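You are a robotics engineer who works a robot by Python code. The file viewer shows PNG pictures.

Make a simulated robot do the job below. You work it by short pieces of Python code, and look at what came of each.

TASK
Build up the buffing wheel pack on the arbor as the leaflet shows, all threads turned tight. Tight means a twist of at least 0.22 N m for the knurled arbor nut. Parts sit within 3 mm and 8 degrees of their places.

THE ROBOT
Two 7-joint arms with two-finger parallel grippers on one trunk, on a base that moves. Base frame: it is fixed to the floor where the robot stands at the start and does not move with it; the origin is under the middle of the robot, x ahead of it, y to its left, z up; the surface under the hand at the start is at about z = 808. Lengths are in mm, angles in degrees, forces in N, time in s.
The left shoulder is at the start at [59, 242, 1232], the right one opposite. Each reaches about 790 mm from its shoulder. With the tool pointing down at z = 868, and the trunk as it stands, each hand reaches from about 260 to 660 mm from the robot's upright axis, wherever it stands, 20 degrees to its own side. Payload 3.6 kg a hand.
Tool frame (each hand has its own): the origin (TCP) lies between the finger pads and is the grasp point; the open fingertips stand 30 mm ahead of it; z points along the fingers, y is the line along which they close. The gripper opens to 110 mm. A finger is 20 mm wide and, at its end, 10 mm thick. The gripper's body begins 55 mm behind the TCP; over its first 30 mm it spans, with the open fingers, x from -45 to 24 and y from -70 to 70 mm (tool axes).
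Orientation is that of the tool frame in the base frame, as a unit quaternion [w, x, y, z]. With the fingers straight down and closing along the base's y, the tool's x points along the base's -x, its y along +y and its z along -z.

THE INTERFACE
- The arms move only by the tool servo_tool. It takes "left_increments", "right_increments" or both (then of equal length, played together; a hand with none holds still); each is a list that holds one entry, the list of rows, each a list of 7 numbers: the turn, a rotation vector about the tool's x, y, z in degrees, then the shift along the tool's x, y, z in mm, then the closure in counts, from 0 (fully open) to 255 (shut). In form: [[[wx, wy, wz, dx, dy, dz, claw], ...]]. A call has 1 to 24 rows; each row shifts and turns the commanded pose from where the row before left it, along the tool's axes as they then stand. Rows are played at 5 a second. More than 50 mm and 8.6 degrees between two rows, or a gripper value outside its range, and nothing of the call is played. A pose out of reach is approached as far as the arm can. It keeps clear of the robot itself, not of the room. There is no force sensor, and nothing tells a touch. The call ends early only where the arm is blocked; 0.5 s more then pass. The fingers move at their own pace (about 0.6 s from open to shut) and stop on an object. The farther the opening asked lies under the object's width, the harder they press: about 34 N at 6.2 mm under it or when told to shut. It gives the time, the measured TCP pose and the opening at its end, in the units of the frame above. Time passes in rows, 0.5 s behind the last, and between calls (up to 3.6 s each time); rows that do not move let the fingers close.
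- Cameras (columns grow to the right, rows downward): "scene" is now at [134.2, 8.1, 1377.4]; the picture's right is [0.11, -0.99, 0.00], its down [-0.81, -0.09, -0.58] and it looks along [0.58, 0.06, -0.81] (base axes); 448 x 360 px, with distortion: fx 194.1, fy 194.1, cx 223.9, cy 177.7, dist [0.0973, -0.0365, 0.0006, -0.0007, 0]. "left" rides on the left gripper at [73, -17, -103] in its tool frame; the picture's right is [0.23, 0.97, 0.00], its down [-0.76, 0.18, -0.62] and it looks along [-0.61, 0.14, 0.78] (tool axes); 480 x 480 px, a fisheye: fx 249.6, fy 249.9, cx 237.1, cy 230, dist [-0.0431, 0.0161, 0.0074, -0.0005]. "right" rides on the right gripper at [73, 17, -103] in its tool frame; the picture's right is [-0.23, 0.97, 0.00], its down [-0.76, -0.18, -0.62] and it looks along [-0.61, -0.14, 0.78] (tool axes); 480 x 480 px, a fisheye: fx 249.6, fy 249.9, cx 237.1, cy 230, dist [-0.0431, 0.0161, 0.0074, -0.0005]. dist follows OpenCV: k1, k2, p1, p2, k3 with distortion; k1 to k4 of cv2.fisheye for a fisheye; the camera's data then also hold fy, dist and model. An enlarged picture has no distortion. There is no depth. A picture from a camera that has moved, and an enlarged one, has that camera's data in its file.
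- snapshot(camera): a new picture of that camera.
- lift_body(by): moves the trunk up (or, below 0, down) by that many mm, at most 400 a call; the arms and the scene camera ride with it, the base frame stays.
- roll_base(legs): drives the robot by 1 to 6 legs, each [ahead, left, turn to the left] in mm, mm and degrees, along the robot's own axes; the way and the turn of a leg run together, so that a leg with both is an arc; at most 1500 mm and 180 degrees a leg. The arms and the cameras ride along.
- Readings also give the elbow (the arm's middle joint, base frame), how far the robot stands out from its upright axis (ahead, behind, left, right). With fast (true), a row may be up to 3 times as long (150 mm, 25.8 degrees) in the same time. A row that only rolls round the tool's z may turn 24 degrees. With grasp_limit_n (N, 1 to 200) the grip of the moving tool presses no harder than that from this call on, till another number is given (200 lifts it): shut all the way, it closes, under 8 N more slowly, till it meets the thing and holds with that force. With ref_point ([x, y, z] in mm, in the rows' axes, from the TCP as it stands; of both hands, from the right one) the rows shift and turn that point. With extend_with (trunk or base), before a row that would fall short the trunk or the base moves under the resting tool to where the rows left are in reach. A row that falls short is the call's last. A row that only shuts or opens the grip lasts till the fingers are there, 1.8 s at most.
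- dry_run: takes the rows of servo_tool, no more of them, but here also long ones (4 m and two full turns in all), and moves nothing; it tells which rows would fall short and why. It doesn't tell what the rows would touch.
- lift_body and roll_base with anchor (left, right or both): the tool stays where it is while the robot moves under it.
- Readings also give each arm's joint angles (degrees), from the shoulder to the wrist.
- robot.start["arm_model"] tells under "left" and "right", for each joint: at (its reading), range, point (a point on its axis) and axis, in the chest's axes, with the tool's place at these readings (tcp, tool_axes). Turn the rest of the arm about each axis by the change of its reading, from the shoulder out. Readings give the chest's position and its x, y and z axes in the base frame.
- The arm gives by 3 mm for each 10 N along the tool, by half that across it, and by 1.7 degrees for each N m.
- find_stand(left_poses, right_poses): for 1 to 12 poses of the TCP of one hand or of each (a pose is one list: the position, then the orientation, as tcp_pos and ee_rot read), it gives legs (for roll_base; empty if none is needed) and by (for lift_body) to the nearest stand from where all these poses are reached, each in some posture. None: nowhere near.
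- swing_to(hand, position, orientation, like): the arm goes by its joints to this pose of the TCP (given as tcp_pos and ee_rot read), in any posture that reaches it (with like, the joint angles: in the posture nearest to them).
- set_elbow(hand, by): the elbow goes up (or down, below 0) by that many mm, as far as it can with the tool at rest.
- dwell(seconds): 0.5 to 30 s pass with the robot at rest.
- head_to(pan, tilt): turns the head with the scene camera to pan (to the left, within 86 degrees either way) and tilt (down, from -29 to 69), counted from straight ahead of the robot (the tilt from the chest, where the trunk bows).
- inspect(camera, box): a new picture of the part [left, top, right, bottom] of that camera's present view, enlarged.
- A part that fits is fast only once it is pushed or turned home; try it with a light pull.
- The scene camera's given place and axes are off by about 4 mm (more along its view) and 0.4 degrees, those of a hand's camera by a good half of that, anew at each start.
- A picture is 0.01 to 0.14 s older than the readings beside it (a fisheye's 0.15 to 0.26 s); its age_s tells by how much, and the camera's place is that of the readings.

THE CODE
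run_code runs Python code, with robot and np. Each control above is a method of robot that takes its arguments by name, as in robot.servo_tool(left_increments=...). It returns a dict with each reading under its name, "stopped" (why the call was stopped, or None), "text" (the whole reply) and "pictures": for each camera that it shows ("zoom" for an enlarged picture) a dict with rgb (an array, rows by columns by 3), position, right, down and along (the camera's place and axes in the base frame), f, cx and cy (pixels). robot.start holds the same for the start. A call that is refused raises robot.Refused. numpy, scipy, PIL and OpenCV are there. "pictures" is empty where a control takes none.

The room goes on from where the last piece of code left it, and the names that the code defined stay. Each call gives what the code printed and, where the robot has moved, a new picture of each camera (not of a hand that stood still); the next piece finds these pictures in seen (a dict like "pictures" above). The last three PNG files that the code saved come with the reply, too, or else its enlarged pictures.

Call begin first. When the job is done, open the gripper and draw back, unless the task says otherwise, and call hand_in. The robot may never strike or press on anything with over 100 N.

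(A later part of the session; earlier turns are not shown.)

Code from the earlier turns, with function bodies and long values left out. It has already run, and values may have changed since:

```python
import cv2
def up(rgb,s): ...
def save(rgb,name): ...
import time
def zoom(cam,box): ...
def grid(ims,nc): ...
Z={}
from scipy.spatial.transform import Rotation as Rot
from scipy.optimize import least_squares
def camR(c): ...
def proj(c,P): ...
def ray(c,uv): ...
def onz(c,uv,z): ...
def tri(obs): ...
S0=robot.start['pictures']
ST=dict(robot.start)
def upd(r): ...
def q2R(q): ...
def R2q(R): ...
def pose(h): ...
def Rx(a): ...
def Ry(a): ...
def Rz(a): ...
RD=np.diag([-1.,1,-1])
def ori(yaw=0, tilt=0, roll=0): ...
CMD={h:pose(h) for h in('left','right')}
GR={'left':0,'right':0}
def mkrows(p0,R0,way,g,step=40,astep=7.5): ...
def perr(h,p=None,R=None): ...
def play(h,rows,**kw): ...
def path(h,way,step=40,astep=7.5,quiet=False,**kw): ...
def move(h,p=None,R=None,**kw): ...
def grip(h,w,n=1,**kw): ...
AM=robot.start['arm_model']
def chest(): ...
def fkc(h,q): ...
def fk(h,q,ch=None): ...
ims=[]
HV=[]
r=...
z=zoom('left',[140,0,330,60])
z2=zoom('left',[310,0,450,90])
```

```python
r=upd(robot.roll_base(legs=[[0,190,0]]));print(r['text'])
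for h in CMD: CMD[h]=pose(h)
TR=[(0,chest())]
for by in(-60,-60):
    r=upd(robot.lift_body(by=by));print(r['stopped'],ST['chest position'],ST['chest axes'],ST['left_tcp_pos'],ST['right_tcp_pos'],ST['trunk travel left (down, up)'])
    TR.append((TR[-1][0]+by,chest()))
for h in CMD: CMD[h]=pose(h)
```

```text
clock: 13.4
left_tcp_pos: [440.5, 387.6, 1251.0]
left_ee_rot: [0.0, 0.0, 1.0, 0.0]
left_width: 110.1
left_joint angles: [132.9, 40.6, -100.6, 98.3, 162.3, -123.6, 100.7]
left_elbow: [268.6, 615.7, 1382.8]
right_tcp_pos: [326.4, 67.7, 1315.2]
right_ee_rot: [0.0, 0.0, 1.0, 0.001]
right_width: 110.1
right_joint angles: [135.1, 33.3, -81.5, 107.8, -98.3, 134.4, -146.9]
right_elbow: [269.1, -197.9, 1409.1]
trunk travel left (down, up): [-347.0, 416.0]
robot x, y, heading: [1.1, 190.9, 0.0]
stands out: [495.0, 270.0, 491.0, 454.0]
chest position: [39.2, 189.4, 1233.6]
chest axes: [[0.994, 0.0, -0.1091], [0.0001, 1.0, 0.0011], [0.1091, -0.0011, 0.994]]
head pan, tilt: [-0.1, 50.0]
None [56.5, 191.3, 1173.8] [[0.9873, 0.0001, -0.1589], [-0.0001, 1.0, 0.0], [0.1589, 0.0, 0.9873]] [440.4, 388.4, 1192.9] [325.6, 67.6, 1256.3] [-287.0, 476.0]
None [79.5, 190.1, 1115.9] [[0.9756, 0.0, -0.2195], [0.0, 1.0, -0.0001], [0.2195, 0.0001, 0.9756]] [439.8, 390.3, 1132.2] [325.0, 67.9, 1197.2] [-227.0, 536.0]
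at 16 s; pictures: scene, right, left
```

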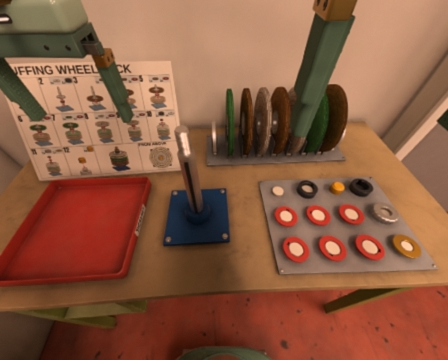

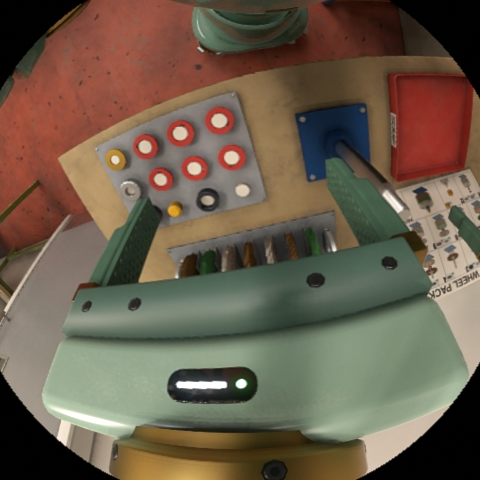

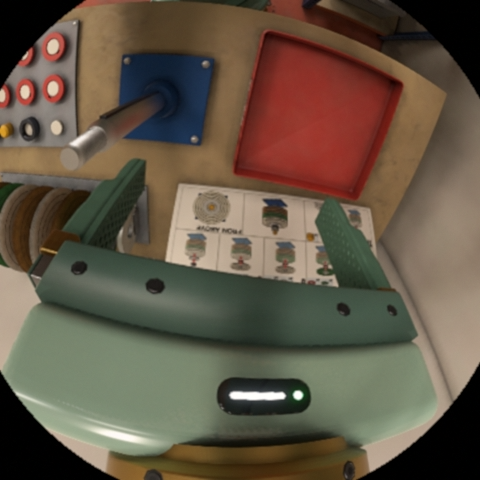

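```python
def settle(): upd(robot.dwell(seconds=0.5))
def snap(cam):
    c=robot.snapshot(camera=cam)['pictures'][cam]
    if cam!='scene': c['tcp']=pose(cam)
    c['cam']=cam
    return c
def zoomat(cam,P,half=40,c=None):
    c=c or snap(cam);u,v=proj(c,P)[0];H,W=c['rgb'].shape[:2]
    hv=half*H/W
    b=[max(0,u-half),max(0,v-hv),min(W,u+half),min(H,v+hv)]
    z=robot.inspect(camera=cam,box=[float(x) for x in b])['pictures']['zoom'];z['cam']=cam
    if cam!='scene': z['tcp']=pose(cam)
    return z
move('right',[440,-60,1000],ori(0,-15));settle()
t=time.time();c=snap('right');print(time.time()-t)
print(ST['right_joint angles'],ST['right_elbow'])
ims=[]
for P in([524,34,812],[526,-48,820],[530,-130,822],[440,-51,816],[450,-216,820],[533,-197,820]):
    t=time.time();z=zoomat('right',P,40,c);ims.append(z['rgb']);print(time.time()-t,z['f'])
save(grid(ims,3),'a.png')
```

```text
right at [ 441.1  -61.1 1001.2] err [ 1.1 -1.1  1.2] [-0.11 -0.18  0.01] w 110.1
1.802947759628296
[122.2, 52.1, -101.2, 108.6, -107.5, 122.6, -166.0] [303.7, -279.2, 1175.7]
1.7134311199188232 1228.6
2.030360221862793 1439.9
1.4097790718078613 1437.6
1.5852837562561035 1325.9
2.152513265609741 1141.7
1.8840198516845703 1303.0
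at 18 s; pictures: scene, right, a.png
```

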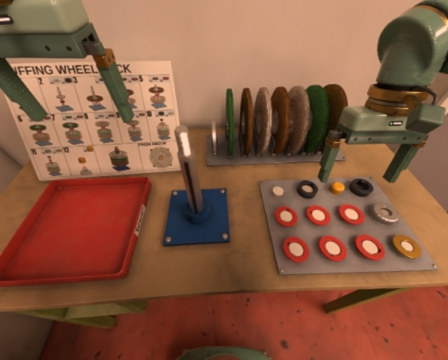

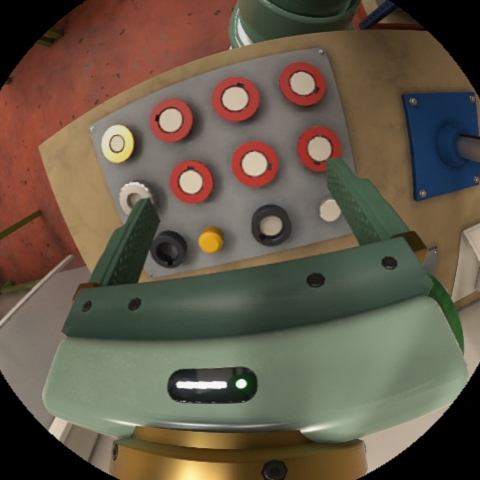

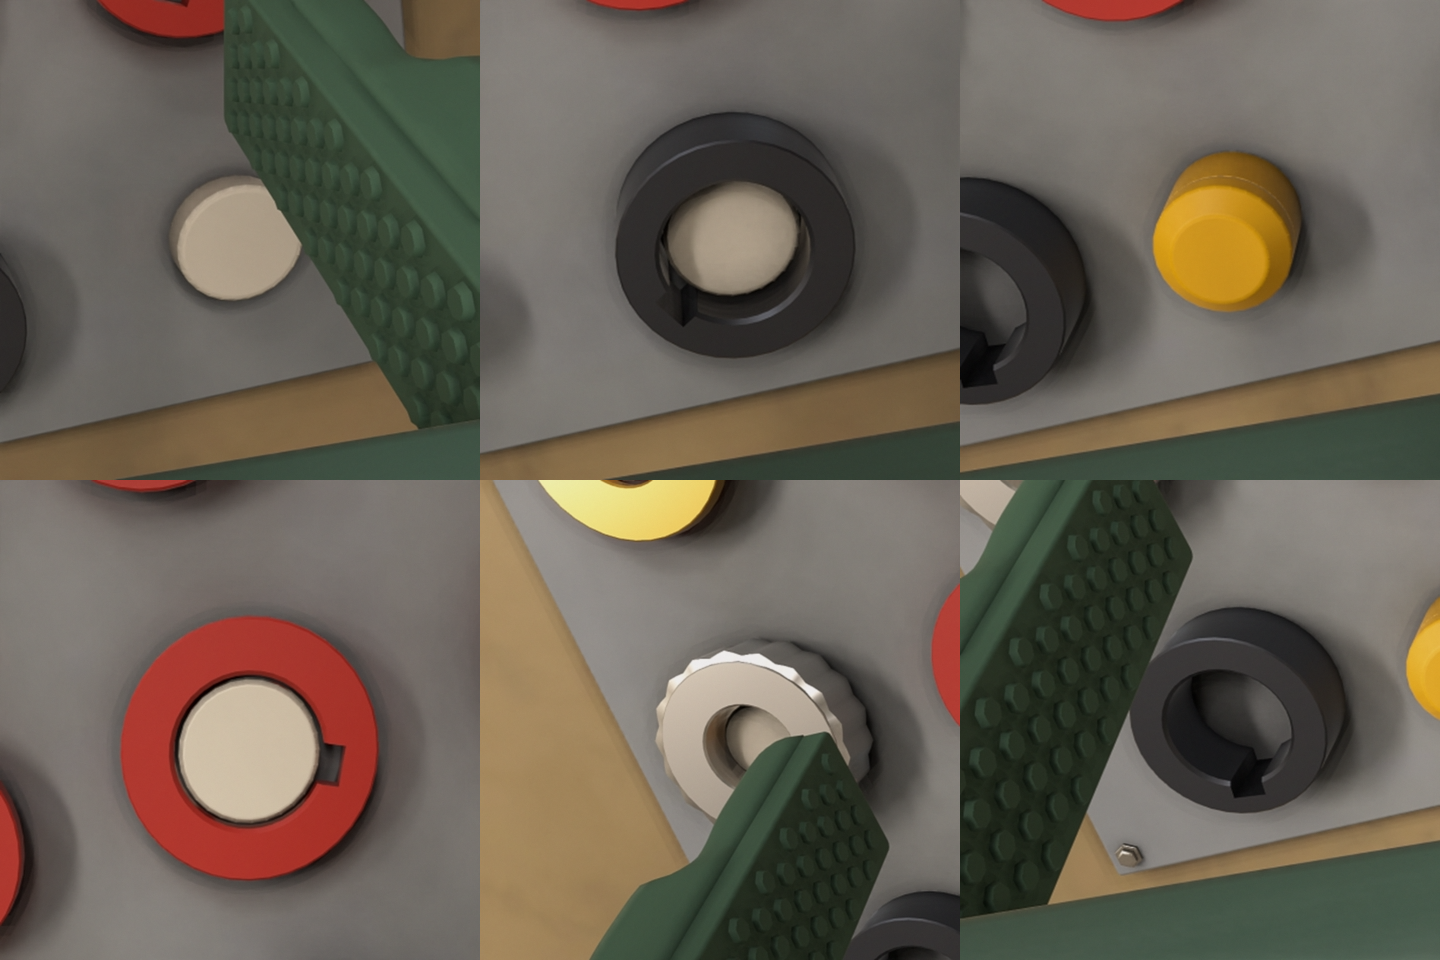

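```python
def dry(h,way,start=None):
    p,R=start or CMD[h];rows=[]
    for (p1,R1) in way:
        p1=np.array(p1,float)
        rows.append([*map(float,np.degrees(Rot.from_matrix(R.T@R1).as_rotvec())),*map(float,R.T@(p1-p)),GR[h]]);p,R=p1,R1
    r=robot.dry_run(**{h+'_increments':[rows]});return r['text']
VR=[c]
print(dry('right',[([440,-60,1000],ori(-60,0))]))
print(dry('right',[([440,-60,1000],ori(60,0))]))
r=move('right',[440,-80,1030],ori(0,0));print(r['text'])
```

```text
every row is in reach
right hand would fall short: row 1 (row 1: joint 7 at its end (1 is at the shoulder); short by 0.0 mm and 49.0 degrees; another posture of the arm reaches the last pose; with extend_with the robot looks for a place from which the rows are in reach)
right at [ 440.7  -78.7 1030.1] err [0.7 1.3 0.1] [-0.23 -0.23 -0.  ] w 110.1
clock: 19.4
left_tcp_pos: [441.2, 390.7, 1132.3]
left_ee_rot: [0.003, -0.001, 1.0, -0.002]
left_width: 110.1
left_joint angles: [152.3, 42.3, -113.0, 107.3, 163.7, -112.5, 95.2]
left_elbow: [269.9, 621.3, 1293.5]
right_tcp_pos: [440.7, -78.7, 1030.1]
right_ee_rot: [0.002, 0.0, 1.0, -0.002]
right_width: 110.1
right_joint angles: [127.1, 59.9, -97.7, 118.1, -113.1, 118.4, -161.6]
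right_elbow: [266.2, -305.9, 1180.3]
right joints allow a turn about the tool's z of: [360.0, -10.0]
trunk travel left (down, up): [-227.0, 536.0]
robot x, y, heading: [1.1, 190.6, 0.0]
stands out: [495.0, 270.0, 505.0, 564.0]
chest position: [80.0, 189.9, 1114.6]
chest axes: [[0.9754, 0.0001, -0.2206], [-0.0001, 1.0, 0.0], [0.2206, 0.0, 0.9754]]
head pan, tilt: [-0.1, 50.0]
at 19 s; pictures: scene, right
```

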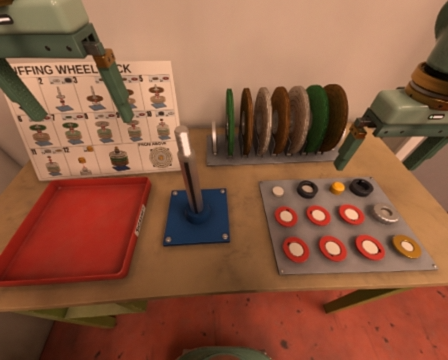

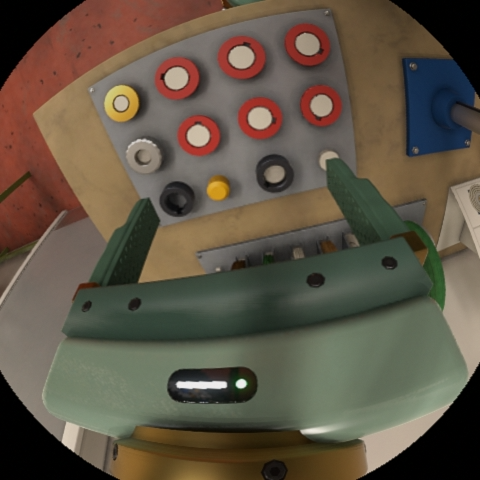

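```python
def view(h):
    settle();c=snap(h);c['cmd']=(CMD[h][0].copy(),CMD[h][1].copy());c['q']=ST[h+'_joint angles'];c['chest']=chest();return c
VR[0]['cmd']=(np.array([440,-60,1000.]),ori(0,-15))
VR.append(view('right'))
plan=[([440,-90,980],ori(0,0,45)),([440,-90,1000],ori(0,0,90)),([440,-80,980],ori(0,10,135)),([430,-80,1000],ori(0,0,180)),([440,-80,970],ori(0,30,180)),([430,-90,960],ori(45,35,180)),([440,-90,980],ori(80,35,180)),([440,-60,1020],ori(0,0,150))]
print(dry('right',plan))
```

```text
every row is in reach
at 20 s; pictures: scene
```

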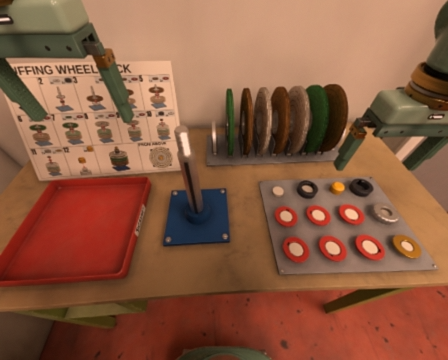

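```python
for p,R in plan:
    move('right',p,R);VR.append(view('right'));print(ST['right_joint angles'],ST['right_elbow'],ST['chest position'])
save(grid([v['rgb'] for v in VR[2:8]],3),'a.png')
```

```text
right at [440.5 -90.1 979.2] err [ 0.5 -0.1 -0.8] [-0.21  0.09 -0.28] w 110.1
[116.7, 63.1, -94.9, 120.7, -118.6, 114.5, -115.1] [260.7, -316.6, 1149.6] [80.0, 189.8, 1114.6]
right at [440.1 -88.7 999.1] err [ 0.1  1.3 -0.9] [-0.    0.32 -0.32] w 110.1
[115.0, 62.6, -89.0, 119.5, -120.2, 120.8, -73.7] [266.1, -314.7, 1144.7] [80.0, 189.8, 1114.6]
right at [440.  -79.8 980.4] err [0.  0.2 0.4] [-0.06 -0.08  0.09] w 110.1
[105.5, 65.2, -81.3, 128.5, -129.0, 114.7, -20.1] [258.0, -324.5, 1121.9] [80.0, 189.8, 1114.6]
right at [431.3 -79.8 999.1] err [ 1.3  0.2 -0.9] [0.11 0.23 0.  ] w 110.1
[107.5, 61.8, -78.9, 122.1, -125.1, 127.2, 16.2] [272.5, -313.2, 1127.0] [80.5, 189.3, 1111.1]
right at [440.4 -80.7 970.8] err [ 0.4 -0.7  0.8] [-0.14 -0.02  0.08] w 110.1
[95.9, 72.0, -75.7, 142.5, -146.0, 104.1, 37.2] [224.2, -340.6, 1100.6] [80.4, 189.3, 1111.1]
right at [430.9 -89.9 958.5] err [ 0.9  0.1 -1.5] [-0.11 -0.15 -0.32] w 110.1
[87.6, 87.9, -72.7, 136.5, -109.9, 66.7, -13.6] [139.6, -362.1, 1103.3] [80.3, 189.3, 1111.1]
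right at [439.4 -89.2 978.9] err [-0.6  0.8 -1.1] [-0.06 -0.03  0.12] w 110.1
[92.2, 80.2, -73.3, 119.5, -88.9, 83.1, -67.7] [181.6, -354.2, 1104.6] [79.6, 190.2, 1112.7]
right at [ 440.1  -60.9 1019.3] err [ 0.1 -0.9 -0.7] [-0.33 -0.09 -0.09] w 110.1
[111.8, 57.1, -81.0, 119.2, -123.3, 127.9, -11.8] [289.1, -297.2, 1143.2] [79.6, 190.2, 1112.7]
at 38 s; pictures: scene, right, a.png
```

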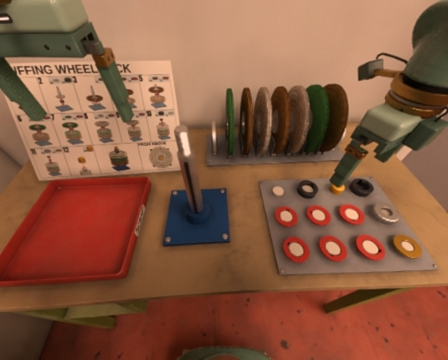

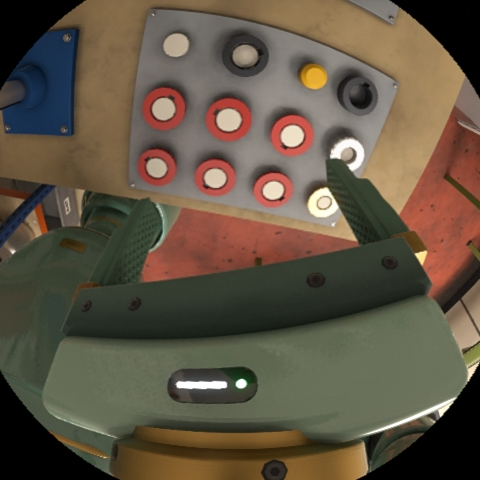

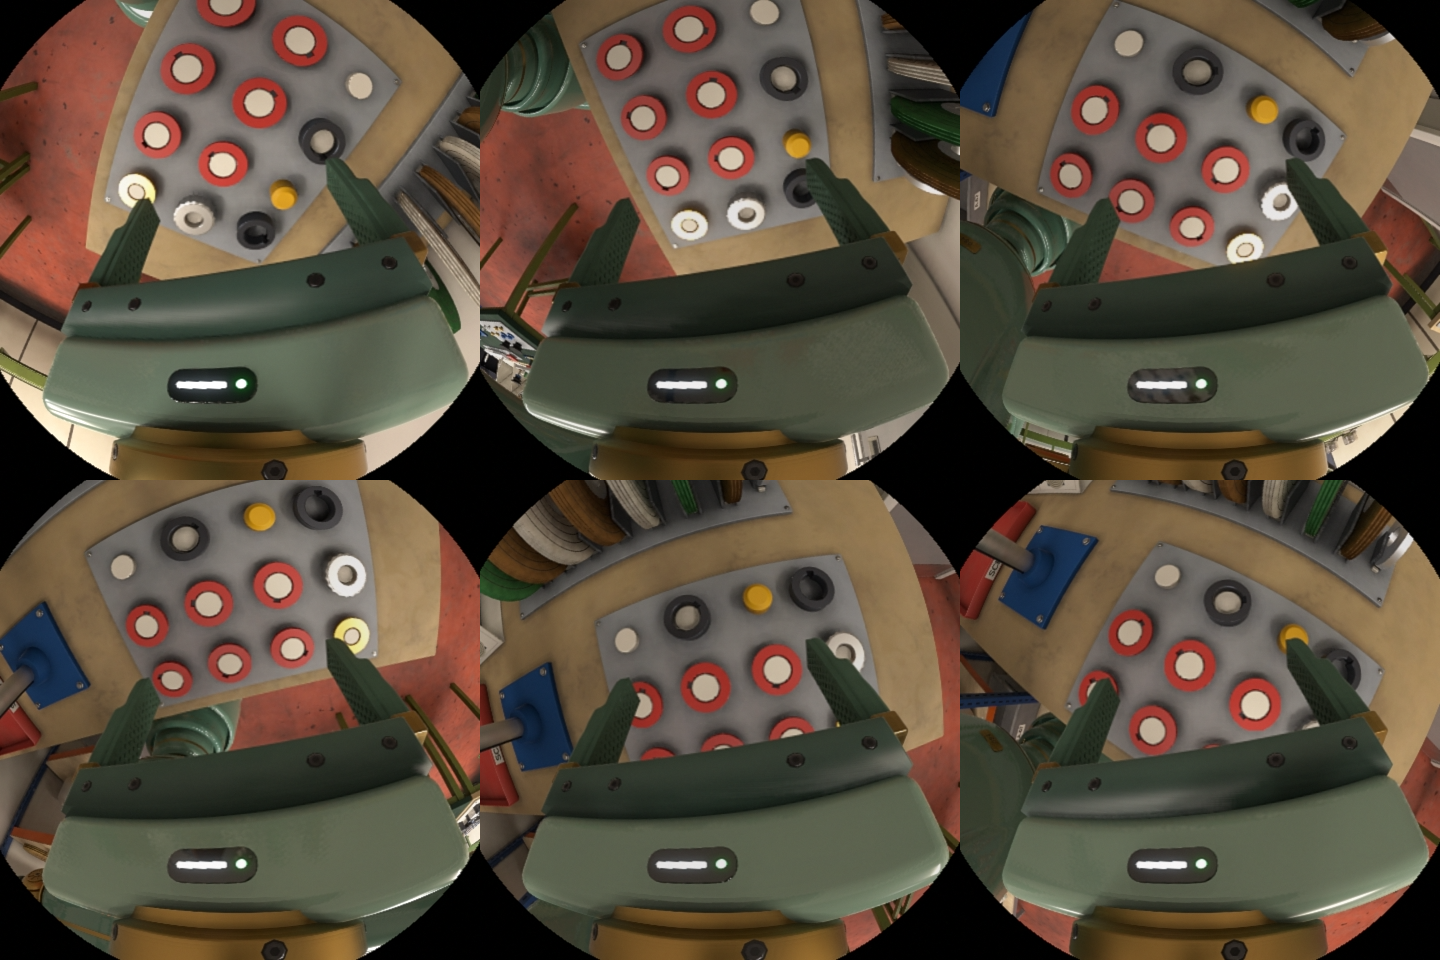

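```python
from scipy import ndimage as ndi
def rect(c,C,ex,ey,half,res=0.25,halfy=None):
    # orthographic patch: columns along ex, rows along ey
    halfy=halfy or half
    a=np.arange(-half,half+1e-6,res);b=np.arange(-halfy,halfy+1e-6,res);A,B=np.meshgrid(a,b)
    P=np.array(C,float)+A.reshape(-1,1)*np.array(ex,float)+B.reshape(-1,1)*np.array(ey,float)
    uv=proj(c,P).astype(np.float32)
    return cv2.remap(c['rgb'],uv[:,0].reshape(A.shape),uv[:,1].reshape(A.shape),cv2.INTER_CUBIC),A,B
EX=np.array([0,-1.,0]);EY=np.array([-1.,0,0]);EZ=np.array([0,0,1.])
def pegc(c,P,rad=14):
    im,A,B=rect(c,P,EX,EY,26)
    g=im[:,:,2].astype(float)*0.5+im[:,:,1]*0.5
    R=np.hypot(A,B);hi=np.median(g[R<6]);lo=np.median(g[(R>20)&(R<23)])
    if hi-lo<40: return None
    lab,n=ndi.label(g>lo+(hi-lo)*0.6);l=lab[lab.shape[0]//2,lab.shape[1]//2]
    if l==0: return None
    m=(lab==l).astype(np.uint8);cs,_=cv2.findContours(m,cv2.RETR_EXTERNAL,cv2.CHAIN_APPROX_NONE);p=max(cs,key=len)[:,0]
    x=A[p[:,1],p[:,0]];y=B[p[:,1],p[:,0]]
    s=least_squares(lambda t:np.hypot(x-t[0],y-t[1])-t[2],[0,0,rad],loss='soft_l1',f_scale=0.3)
    rms=np.sqrt(np.mean(s.fun**2))
    if rms>0.45 or abs(s.x[2]-rad)>2: return None
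    return proj(c,np.array(P)+s.x[0]*EX+s.x[1]*EY)[0],s.x[2],rms
PEG=np.array([[438.9,32.7,816],[440.8,-51.3,816],[447,-133,816],[354,26,816],[357.4,-55.6,816],[362.9,-137.6,816],[524.5,34,816]])
OBS=[]
for i,c in enumerate(VR):
    row=[]
    for j,P in enumerate(PEG):
        o=pegc(c,P)
        if o is not None and j<6: OBS.append((i,j,o[0]));row.append((j,round(o[1],1),round(o[2],2)))
    print(i,row)
def withpose(c,p,R):
    d=dict(c);d['position']=np.array(p,float);d['right'],d['down'],d['along']=R[:,0],R[:,1],R[:,2];return d
def rv(v): return Rot.from_rotvec(np.radians(v)).as_matrix()
# nominal mount
for c in VR[:4]:
    p,R=c['tcp'];print(R.T@(c['position']-p),(R.T@camR(c)).round(4).ravel())
```

```text
0 [(0, np.float64(14.9), np.float64(0.23)), (1, np.float64(14.9), np.float64(0.17)), (2, np.float64(14.8), np.float64(0.2)), (3, np.float64(14.7), np.float64(0.22)), (4, np.float64(14.7), np.float64(0.17)), (5, np.float64(14.6), np.float64(0.15))]
1 [(0, np.float64(14.8), np.float64(0.18)), (1, np.float64(14.9), np.float64(0.17)), (2, np.float64(14.8), np.float64(0.2)), (3, np.float64(14.8), np.float64(0.18)), (4, np.float64(14.7), np.float64(0.15)), (5, np.float64(14.7), np.float64(0.17))]
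2 [(0, np.float64(14.9), np.float64(0.16)), (1, np.float64(14.9), np.float64(0.18)), (2, np.float64(14.8), np.float64(0.19)), (4, np.float64(14.8), np.float64(0.14)), (5, np.float64(14.6), np.float64(0.12))]
3 [(0, np.float64(14.7), np.float64(0.12)), (1, np.float64(14.8), np.float64(0.17)), (2, np.float64(14.6), np.float64(0.16)), (3, np.float64(14.6), np.float64(0.16)), (4, np.float64(14.6), np.float64(0.18)), (5, np.float64(14.5), np.float64(0.18))]
4 [(0, np.float64(14.7), np.float64(0.15)), (1, np.float64(14.8), np.float64(0.19)), (2, np.float64(14.7), np.float64(0.18)), (3, np.float64(14.6), np.float64(0.24)), (4, np.float64(14.5), np.float64(0.16)), (5, np.float64(14.6), np.float64(0.18))]
5 [(0, np.float64(14.7), np.float64(0.14)), (1, np.float64(14.7), np.float64(0.17)), (2, np.float64(14.7), np.float64(0.15)), (3, np.float64(14.7), np.float64(0.3)), (4, np.float64(14.6), np.float64(0.23)), (5, np.float64(14.5), np.float64(0.19))]
6 [(1, np.float64(14.9), np.float64(0.2)), (2, np.float64(14.8), np.float64(0.17))]
7 [(0, np.float64(14.9), np.float64(0.21)), (1, np.float64(14.9), np.float64(0.21)), (2, np.float64(14.9), np.float64(0.2)), (4, np.float64(14.8), np.float64(0.16))]
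8 [(0, np.float64(14.8), np.float64(0.23)), (1, np.float64(14.8), np.float64(0.21)), (2, np.float64(14.9), np.float64(0.16)), (3, np.float64(14.7), np.float64(0.2)), (4, np.float64(14.6), np.float64(0.26))]
9 [(0, np.float64(14.7), np.float64(0.17)), (1, np.float64(14.8), np.float64(0.2)), (2, np.float64(14.7), np.float64(0.2)), (3, np.float64(14.5), np.float64(0.22)), (4, np.float64(14.5), np.float64(0.17)), (5, np.float64(14.4), np.float64(0.18))]
[  73.14   18.66 -102.86] [-0.23 -0.76 -0.61  0.97 -0.18 -0.14 -0.   -0.62  0.78]
[  72.49   16.98 -104.11] [-0.23 -0.76 -0.61  0.97 -0.18 -0.14 -0.   -0.62  0.78]
[  74.3    18.15 -103.2 ] [-0.23 -0.76 -0.61  0.97 -0.18 -0.14  0.   -0.62  0.78]
[  73.3    16.92 -103.45] [-0.23 -0.76 -0.61  0.97 -0.18 -0.14 -0.   -0.62  0.78]
at 38 s; pictures: none, as the robot has not moved
```

```python
def nominal(h):
    s=1 if h=='right' else -1
    c=robot.start['pictures'][h];R=q2R(robot.start[h+'_ee_rot'])
    return np.array([73,17*s,-103.]),R.T@camR(c)
MN={h:nominal(h) for h in('left','right')}
MN['right']=(MN['right'][0],Rot.from_matrix([c['tcp'][1].T@camR(c) for c in VR]).mean().as_matrix())
def src(c,kind,h='right'):
    if kind=='cam':
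        R=camR(c)@MN[h][1].T;return c['position']-R@MN[h][0],R
    if kind=='fk':
        return fk(h,c['q'],c['chest'])[:2]
    return c[kind]
for c in VR:
    o=[]
    for kind in('cam','tcp'):
        p,R=src(c,kind);o+= [p-c['cmd'][0],np.degrees(Rot.from_matrix(R@c['cmd'][1].T).as_rotvec())]
    print(*o)
def ba(kind):
    def f(x):
        mp=MN['right'][0]+x[:3];mR=MN['right'][1]@rv(x[3:6]);P=x[6:].reshape(-1,3);res=[]
        for i,j,uv in OBS:
            p,R=src(VR[i],kind);res.append(proj(withpose(VR[i],p+R@mp,R@mR),P[j])[0]-uv)
        return np.ravel(res)
    s=least_squares(f,np.r_[np.zeros(6),PEG[:6].ravel()]);print(kind,np.sqrt(np.mean(s.fun**2)),s.x[:6]);print(s.x[6:].reshape(-1,3));return s
for k in('cam','tcp','cmd'): ba(k)
```

```text
[1.14 1.64 0.28] [-0.17 -0.01 -0.13] [1.4 0.1 0.4] [-0.13 -0.05 -0.1 ]
[0.9  1.39 0.93] [-0.1  -0.   -0.02] [0.6 1.2 0. ] [-0.23 -0.11 -0.  ]
[ 0.09  1.39 -0.42] [-0.15  0.13 -0.16] [ 0.4 -0.1 -0.7] [-0.    0.   -0.18]
[ 0.31  1.62 -0.62] [0.03 0.4  0.1 ] [ 0.1  1.3 -1. ] [-0.    0.49 -0.  ]
[-0.57  0.21 -0.89] [-0.12  0.02  0.08] [-0.1 -0.2 -1.6] [-0.11  0.03  0.19]
[ 0.29  0.28 -0.53] [-0.06  0.15  0.17] [ 1.5  0.  -0.9] [0.   0.11 0.11]
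[ 1.6  -0.17 -0.72] [-0.16  0.12  0.06] [ 1.2 -1.3 -1.4] [-0.11  0.09 -0.03]
[ 0.99  0.61 -0.4 ] [-0.21 -0.07 -0.28] [ 0.8  0.2 -1.5] [-0.01 -0.11 -0.29]
[-0.88  0.72 -1.06] [-0.06 -0.04  0.01] [-0.5  0.7 -1.1] [-0.07 -0.18  0.07]
[ 0.98 -0.25  0.44] [-0.22 -0.11 -0.02] [-0.3 -0.6 -0.4] [-0.33 -0.09  0.02]
cam 0.3861284617777147 [-3.18  0.43  1.52  0.39 -0.29  0.26]
[[ 438.16   31.57  821.44]
 [ 442.23  -49.73  821.11]
 [ 446.26 -131.13  820.86]
 [ 355.72   27.43  821.34]
 [ 359.87  -53.81  821.19]
 [ 363.86 -135.38  820.59]]
tcp 0.38679438482491574 [-4.12 -0.32  3.46  0.34 -0.21  0.47]
[[ 438.81   28.55  825.36]
 [ 442.52  -50.95  824.91]
 [ 446.22 -130.48  824.81]
 [ 357.93   25.01  824.32]
 [ 362.1   -54.67  825.04]
 [ 365.74 -134.47  824.37]]
cmd 0.3720781160329035 [-0.03 -2.76 -2.29  0.37  0.63  0.06]
[[ 436.95   34.93  815.35]
 [ 441.83  -49.21  816.15]
 [ 446.74 -133.37  815.66]
 [ 351.55   29.77  814.15]
 [ 356.96  -54.46  815.89]
 [ 362.19 -138.34  816.14]]
at 38 s; pictures: none, as the robot has not moved
```

```python
plan=[([440,-80,1130],ori(0,0,180)),([400,60,1160],ori(0,0,200)),([420,-230,1050],ori(70,25,180)),([420,-150,930],ori(80,40,180)),([400,-60,900],ori(80,10,180)),([420,0,910],ori(0,0,180)),([420,20,950],ori(0,0,230)),([470,-120,920],ori(0,0,90)),([440,-60,1020],ori(0,0,150))]
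print(dry('right',plan))
for p,R in plan:
    move('right',p,R);VR.append(view('right'))
def getobs(V,pegs):
    O=[]
    for i,c in enumerate(V):
        for j,P in enumerate(pegs):
            o=pegc(c,P)
            if o is not None: O.append((i,j,o[0]))
    return O
OBS=getobs(VR,PEG[:6]);print(len(OBS))
for k in('cam','tcp','cmd'): ba(k)
def ba2(kind,sp=0.6,sr=0.12,su=0.1):
    n=len(VR)
    def f(x):
        mp=MN['right'][0]+x[:3];mR=MN['right'][1]@rv(x[3:6]);P=x[6:24].reshape(-1,3);D=x[24:].reshape(-1,6);res=[];cs=[]
        for i in range(n):
            p,R=src(VR[i],kind);p=p+D[i,:3];R=rv(D[i,3:])@R;cs.append(withpose(VR[i],p+R@mp,R@mR))
        for i,j,uv in OBS: res.append((proj(cs[i],P[j])[0]-uv)/su)
        return np.r_[np.ravel(res),(D/np.array([sp]*3+[sr]*3)).ravel(),x[:3]/2.5,x[3:6]/0.3]
    s=least_squares(f,np.r_[np.zeros(6),PEG[:6].ravel(),np.zeros(6*n)]);m=2*len(OBS)
    print(kind,'cost',s.cost,'px',np.sqrt(np.mean(s.fun[:m]**2))*su,s.x[:6],'D rms',np.sqrt((s.x[24:].reshape(-1,6)**2).mean(0)));print(s.x[6:24].reshape(-1,3));return s
SB={k:ba2(k) for k in('cam','tcp','cmd')}
```

```text
every row is in reach
right at [ 440.5  -78.3 1129.4] err [ 0.5  1.7 -0.6] [ 0.11 -0.11 -0.11] w 110.1
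right at [ 400.7   59.8 1159.8] err [ 0.7 -0.2 -0.2] [ 0.   -0.   -0.39] w 110.1
right at [ 420.5 -230.1 1050. ] err [ 0.5 -0.1  0. ] [ 0.14  0.01 -0.1 ] w 110.1
right at [ 419.8 -150.4  929.3] err [-0.2 -0.4 -0.7] [-0.06  0.06 -0.34] w 110.1
right at [400.  -60.  898.1] err [ 0.  -0.  -1.9] [-0.2   0.26 -0.16] w 110.1
right at [420.    0.7 909.2] err [ 0.   0.7 -0.8] [-0.23  0.23 -0.34] w 110.1
right at [420.6  20.4 948.4] err [ 0.6  0.4 -1.6] [0.25 0.26 0.1 ] w 110.1
right at [ 470.1 -119.2  918.8] err [ 0.1  0.8 -1.2] [-0.08  0.24  0.16] w 110.1
right at [ 441.8  -59.8 1019.5] err [ 1.8  0.2 -0.5] [ 0.   -0.   -0.34] w 110.1
101
cam 0.46944890937937456 [-0.97  0.52  0.67  0.04 -0.2   0.28]
[[ 438.21   32.13  821.12]
 [ 442.39  -49.55  821.04]
 [ 446.45 -131.45  821.23]
 [ 355.36   27.99  820.91]
 [ 359.55  -53.74  821.29]
 [ 363.59 -135.31  821.14]]
tcp 0.4455719500583148 [-0.29  0.28  0.42 -0.02 -0.03  0.24]
[[ 438.3    31.97  820.46]
 [ 442.45  -49.85  820.26]
 [ 446.63 -131.99  820.36]
 [ 355.33   27.73  820.33]
 [ 359.67  -54.12  820.94]
 [ 363.89 -136.06  821.01]]
cmd 0.4280558181104251 [-0.91  0.28  0.57  0.09 -0.05  0.16]
[[ 437.62   32.22  820.32]
 [ 442.02  -49.93  820.45]
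 [ 446.46 -132.05  820.76]
 [ 354.33   27.66  819.96]
 [ 358.89  -54.52  820.47]
 [ 363.54 -136.46  820.86]]
cam cost 39.78495225368365 px 0.042242776804922395 [-1.01  0.17  0.52  0.06 -0.13  0.29] D rms [0.42 0.44 0.47 0.06 0.05 0.05]
[[ 438.23   31.89  821.72]
 [ 442.34  -49.6   821.78]
 [ 446.45 -131.32  821.78]
 [ 355.6    27.71  821.69]
 [ 359.81  -53.85  822.08]
 [ 363.97 -135.46  822.11]]
tcp cost 44.09119664605548 px 0.04586938549830165 [-0.86  0.55 -0.04  0.09 -0.14  0.31] D rms [0.4  0.4  0.38 0.07 0.05 0.08]
[[ 438.48   31.86  820.77]
 [ 442.5   -49.97  820.85]
 [ 446.51 -132.02  820.92]
 [ 355.5    27.79  820.65]
 [ 359.62  -54.13  821.09]
 [ 363.69 -136.06  821.17]]
cmd cost 46.55062399241541 px 0.046910519862979234 [-1.08  0.09  1.12  0.09  0.    0.15] D rms [0.37 0.34 0.37 0.08 0.07 0.1 ]
[[ 437.62   31.46  821.6 ]
 [ 442.06  -50.04  821.68]
 [ 446.48 -131.71  821.64]
 [ 355.     26.95  821.38]
 [ 359.54  -54.61  821.72]
 [ 364.06 -136.16  821.84]]
at 61 s; pictures: scene
```

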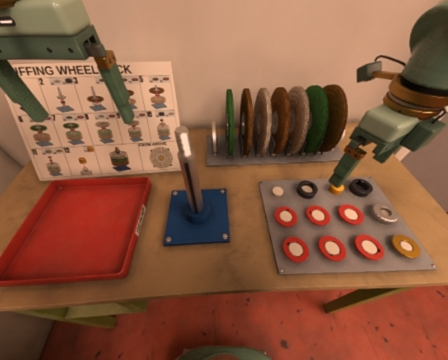

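```python
xs=np.mean([SB[k].x[:24] for k in SB],0)
MC={'right':(MN['right'][0]+xs[:3],MN['right'][1]@rv(xs[3:6])),'left':MN['left']}
PEGS=xs[6:24].reshape(-1,3).copy();PEGS[:,2]=PEGS[:,2].mean()
def fused(c,h,usecmd=True):
    L=[src(c,'cam',h),c['tcp']]+([c['cmd']] if usecmd and 'cmd' in c else [])
    return np.mean([l[0] for l in L],0),Rot.from_matrix([l[1] for l in L]).mean(weights=[2,1,1][:len(L)]).as_matrix()
def cal(c,usecmd=True):
    h=c['cam'];p,R=fused(c,h,usecmd);return withpose(c,p+R@MC[h][0],R@MC[h][1])
def zoomc(cc,P,half=40):
    # zoom that inherits the calibrated pose of cc
    z=zoomat(cc['cam'],P,half,cc);return withpose(z,cc['position'],camR(cc))
ARB=np.array([452,261.,1072])
plan=[([440,60,1060],ori(70,30,180)),([445,120,1010],ori(90,70,180)),([380,140,1020],ori(60,60,180))]
print(dry('right',plan))
AV=[]
for i,(p,R) in enumerate(plan):
    move('right',p,R);print(ST['right_joint angles'],ST['right_elbow'])
    if i==0: continue
    c=cal(view('right'));AV.append((c,zoomc(c,[452,261,1035],60),zoomc(c,[452,261,850],60)))
save(grid([a['rgb'] for v in AV for a in v],3),'a.png')
```

```text
right hand would fall short: row 3 (row 3: joint 4 at its end (1 is at the shoulder); short by 21.0 mm and 10.0 degrees; the last pose is in reach with the trunk moved by 100.0 mm; with extend_with the robot looks for a place from which the rows are in reach)
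right at [ 441.2   57.8 1056.9] err [ 1.2 -2.2 -3.1] [-0.18  0.04 -0.16] w 110.1
[108.3, 53.5, -72.1, 124.9, -103.4, 91.1, -22.8] [308.1, -286.0, 1137.1]
right at [ 446.7  119.3 1008.2] err [ 1.7 -0.7 -1.8] [ 0.08  0.05 -0.36] w 110.1
[71.1, 54.1, -58.3, 121.2, -75.1, 51.4, -56.9] [281.5, -288.4, 1012.4]
right at [ 399.9  135.8 1015.8] err [19.9 -4.2 -4.2] [ 2.74 -0.57  8.52] w 110.1
[79.8, 57.4, -66.6, 144.0, -126.8, 48.6, 10.0] [277.1, -300.3, 1047.2]
at 67 s; pictures: scene, right, a.png
```

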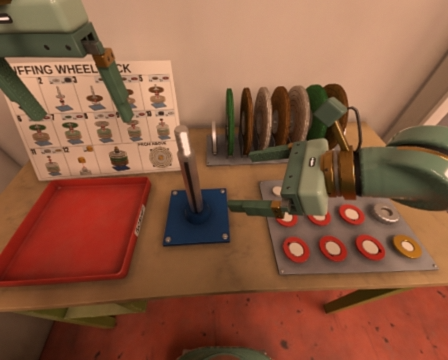

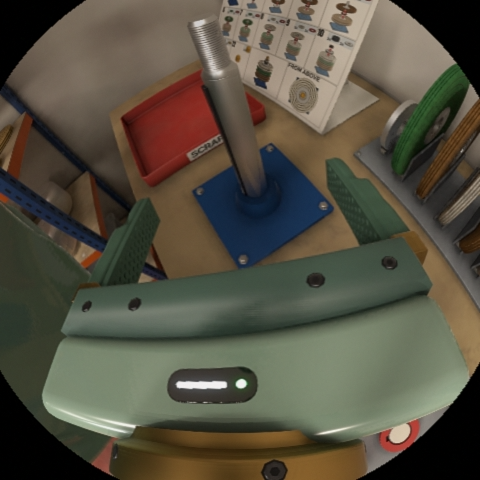

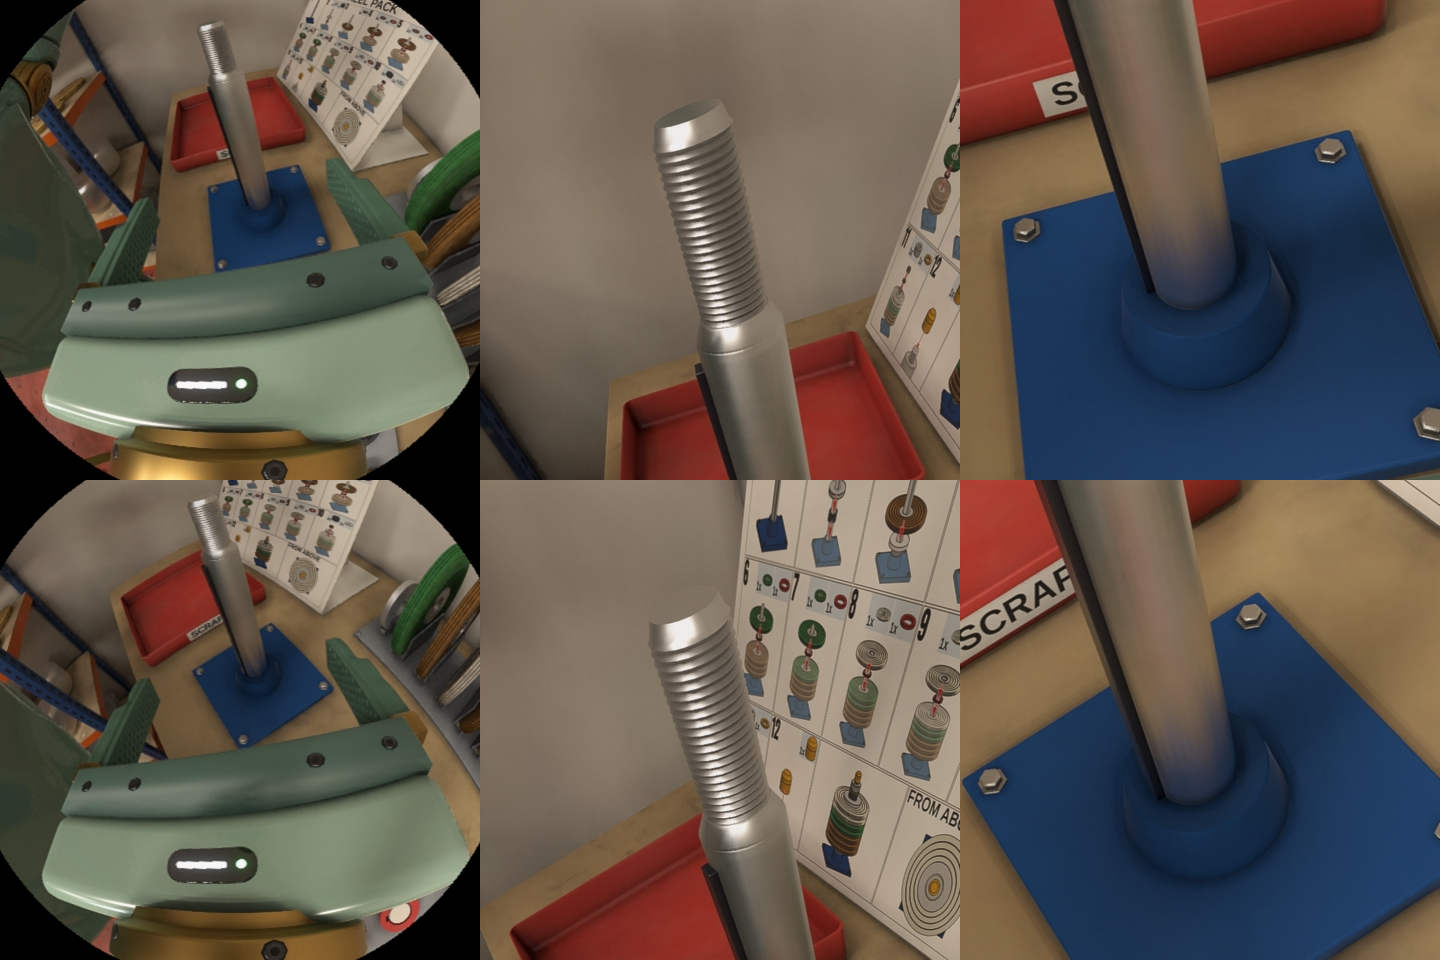

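```python
c=AV[0][0];print(c['tcp'][0]-c['cmd'][0],src(c,'cam')[0]-c['cmd'][0])
c=AV[1][0];c2=cal(c,False);AV[1]=(c2,withpose(AV[1][1],c2['position'],camR(c2)),withpose(AV[1][2],c2['position'],camR(c2)))
def sync(h):
    c=snap(h);CMD[h]=fused(c,h,False)
sync('right')
def path(h,way,step=40,astep=7.5,quiet=False,check=True,**kw):
    if check:
        t=dry(h,way)
        if 'every row is in reach' not in t: raise RuntimeError(t)
    rows,p,R=mkrows(*CMD[h],way,GR[h],step,astep)
    r=play(h,rows,**kw)
    if 'short' in r['text']: print(r['text'])
    if not quiet: print(h,'at',pose(h)[0],'err',*perr(h),'w',ST[h+'_width'])
    return r
move('right',[440,120,1030],ori(80,50,180));settle();print(perr('right'))
move('right',[440,150,1150],ori(80,20,180));settle();print(perr('right'))
c=cal(view('right'),False);AV.append((c,zoomc(c,[452,261,1035],50),zoomc(c,[452,261,850],45)))
save(grid([a['rgb'] for a in AV[-1]],3),'a.png')
```

```text
[ 1.7 -0.7 -1.8] [ 1.06  0.17 -2.06]
right at [ 439.8  120.7 1029. ] err [-0.2  0.7 -1. ] [0.19 0.44 0.01] w 110.1
(array([-0.2,  0.6, -0.8]), array([ 0.25,  0.36, -0.03]))
right at [ 440.6  148.9 1149.7] err [ 0.6 -1.1 -0.3] [0.3  0.24 0.08] w 110.1
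(array([ 0.8, -1.3, -0.5]), array([0.28, 0.05, 0.21]))
at 71 s; pictures: scene, right, a.png
```

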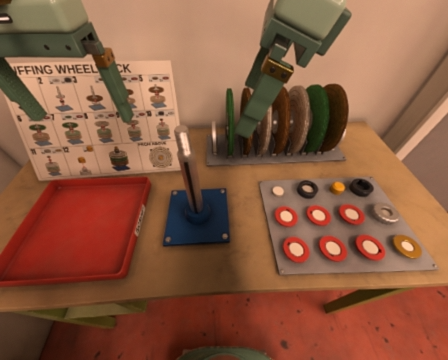

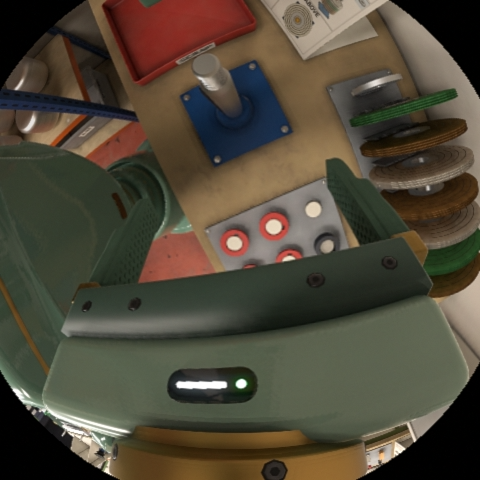

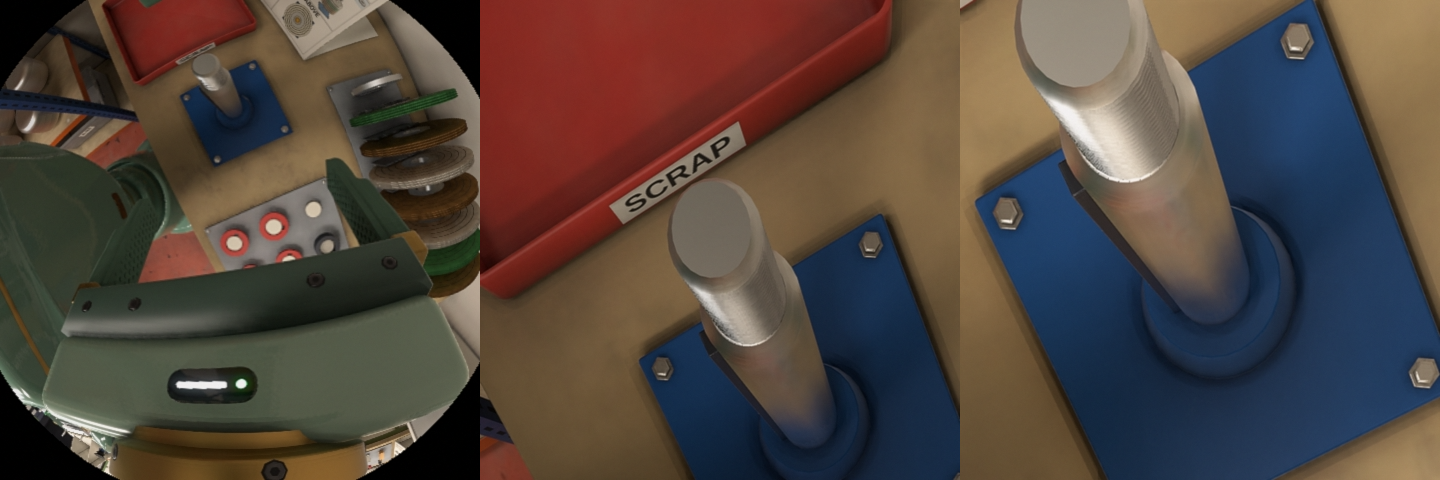

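```python
def recal(t):
    c2=cal(t[0],False);return tuple([c2]+[withpose(z,c2['position'],camR(c2)) for z in t[1:]])
AV[0]=recal(AV[0])
top,e=tri([(AV[0][1],(689-480,111)),(AV[1][1],(685-480,605-480)),(AV[2][1],(712-480,236))]);print('top',top,e)
B1,e=tri([(AV[0][2],(1026-960,228)),(AV[1][2],(991-960,779-480)),(AV[2][2],(1008-960,212))]);print(B1,e)
B2,e=tri([(AV[0][2],(1331-960,149)),(AV[1][2],(1251-960,614-480)),(AV[2][2],(1297-960,39))]);print(B2,e)
B3,e=tri([(AV[0][2],(1432-960,421)),(AV[2][2],(1425-960,372))]);print(B3,e)
print((B1+B3)/2)
def side(c,C,hw,hh,res=0.2):
    d=np.array(C)-c['position'];d[2]=0;d/=np.linalg.norm(d);ex=np.cross(d,EZ)
    return rect(c,C,ex,-EZ,hw,res,hh)
def ticks(im,A,B,step=10,z0=None):
    im=im.copy();a=A[0];b=B[:,0]
    for v in np.arange(np.ceil(a[0]/step)*step,a[-1],step):
        x=int(round((v-a[0])/(a[1]-a[0])));cv2.line(im,(x,0),(x,8),(255,255,0),1);cv2.putText(im,'%d'%v,(x-8,20),0,0.35,(255,255,0),1)
    off=0 if z0 is None else z0%step
    for v in np.arange(np.ceil(b[0]/step)*step+off,b[-1],step):
        y=int(round((v-b[0])/(b[1]-b[0])));cv2.line(im,(0,y),(8,y),(255,255,0),1);cv2.putText(im,'%d'%(v if z0 is None else z0-v),(10,y+4),0,0.35,(255,255,0),1)
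    return im
ims=[]
for v in AV[:2]:
    ims.append(ticks(*side(v[1],[top[0],top[1],1030],30,55,0.15),z0=1030))
    ims.append(ticks(*side(v[2],[top[0],top[1],860],30,55,0.15),z0=860))
save(grid(ims,4),'a.png')
```

```text
top [ 453.14  258.56 1077.85] [1.16 1.07 0.2 ]
[382.27 322.57 814.95] [0.39 0.44 0.48]
[518.31 330.39 811.34] [1.6  2.17 0.61]
[524.41 194.41 814.71] [0.78 0.78]
[453.34 258.49 814.83]
at 71 s; pictures: a.png
```

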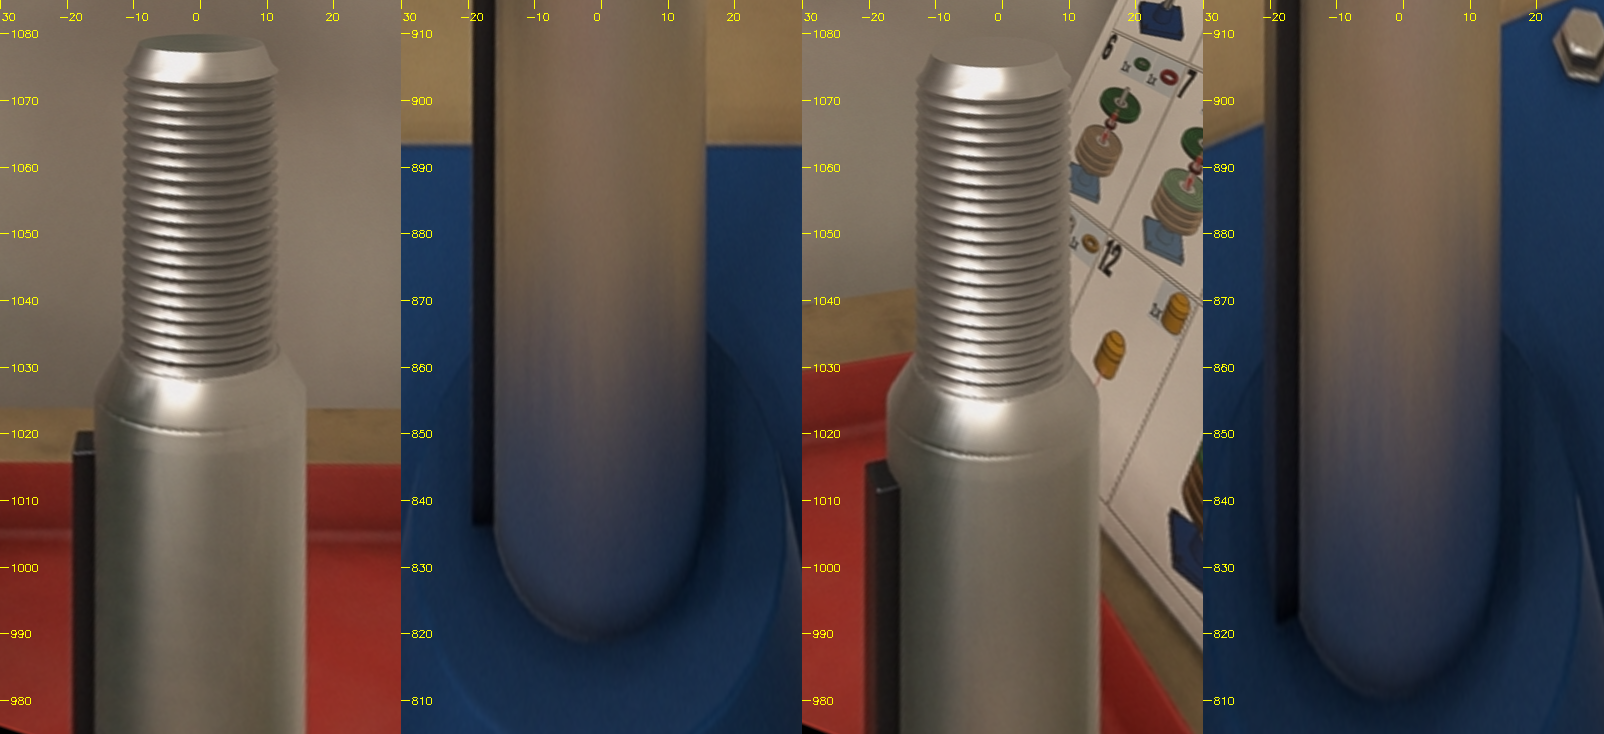

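```python
ARB=np.array([453.2,258.6,1077.6])
move('right',[500,60,1150],ori(0,20,180))
move('right',[560,-20,1120],ori(0,10,180))
c=cal(view('right'),False);RV=[c]
zr=[zoomc(c,[740,y,900],50) for y in(190,60,-70,-170)]
sc=snap('scene');print({a:b for a,b in sc.items() if a!='rgb'})
zs=[zoomat('scene',P,38,sc) for P in([453,258,1040],[453,258,830],[400,-10,820],[400,-130,820])]
save(grid([z['rgb'] for z in zr],2),'a.png');save(grid([z['rgb'] for z in zs],2),'b.png')
```

```text
right at [ 500.    57.9 1148.6] err [ 0.  -2.1 -1.4] [0.34 0.3  0.06] w 110.1
right at [ 560.6  -21.2 1119.1] err [ 0.6 -1.2 -0.9] [-0.02  0.24  0.23] w 110.1
{'position': array([ 191. ,  190.2, 1259.7]), 'right': array([-0., -1.,  0.]), 'down': array([-0.77,  0.  , -0.64]), 'along': array([ 0.64, -0.  , -0.77]), 'f': 194.1, 'cx': 223.9, 'cy': 177.7, 'fy': 194.1, 'dist': array([ 0.1 , -0.04,  0.  , -0.  ,  0.  ]), 'model': 'radial', 'age_s': 0.047, 'cam': 'scene'}
at 75 s; pictures: scene, right, a.png, b.png
```

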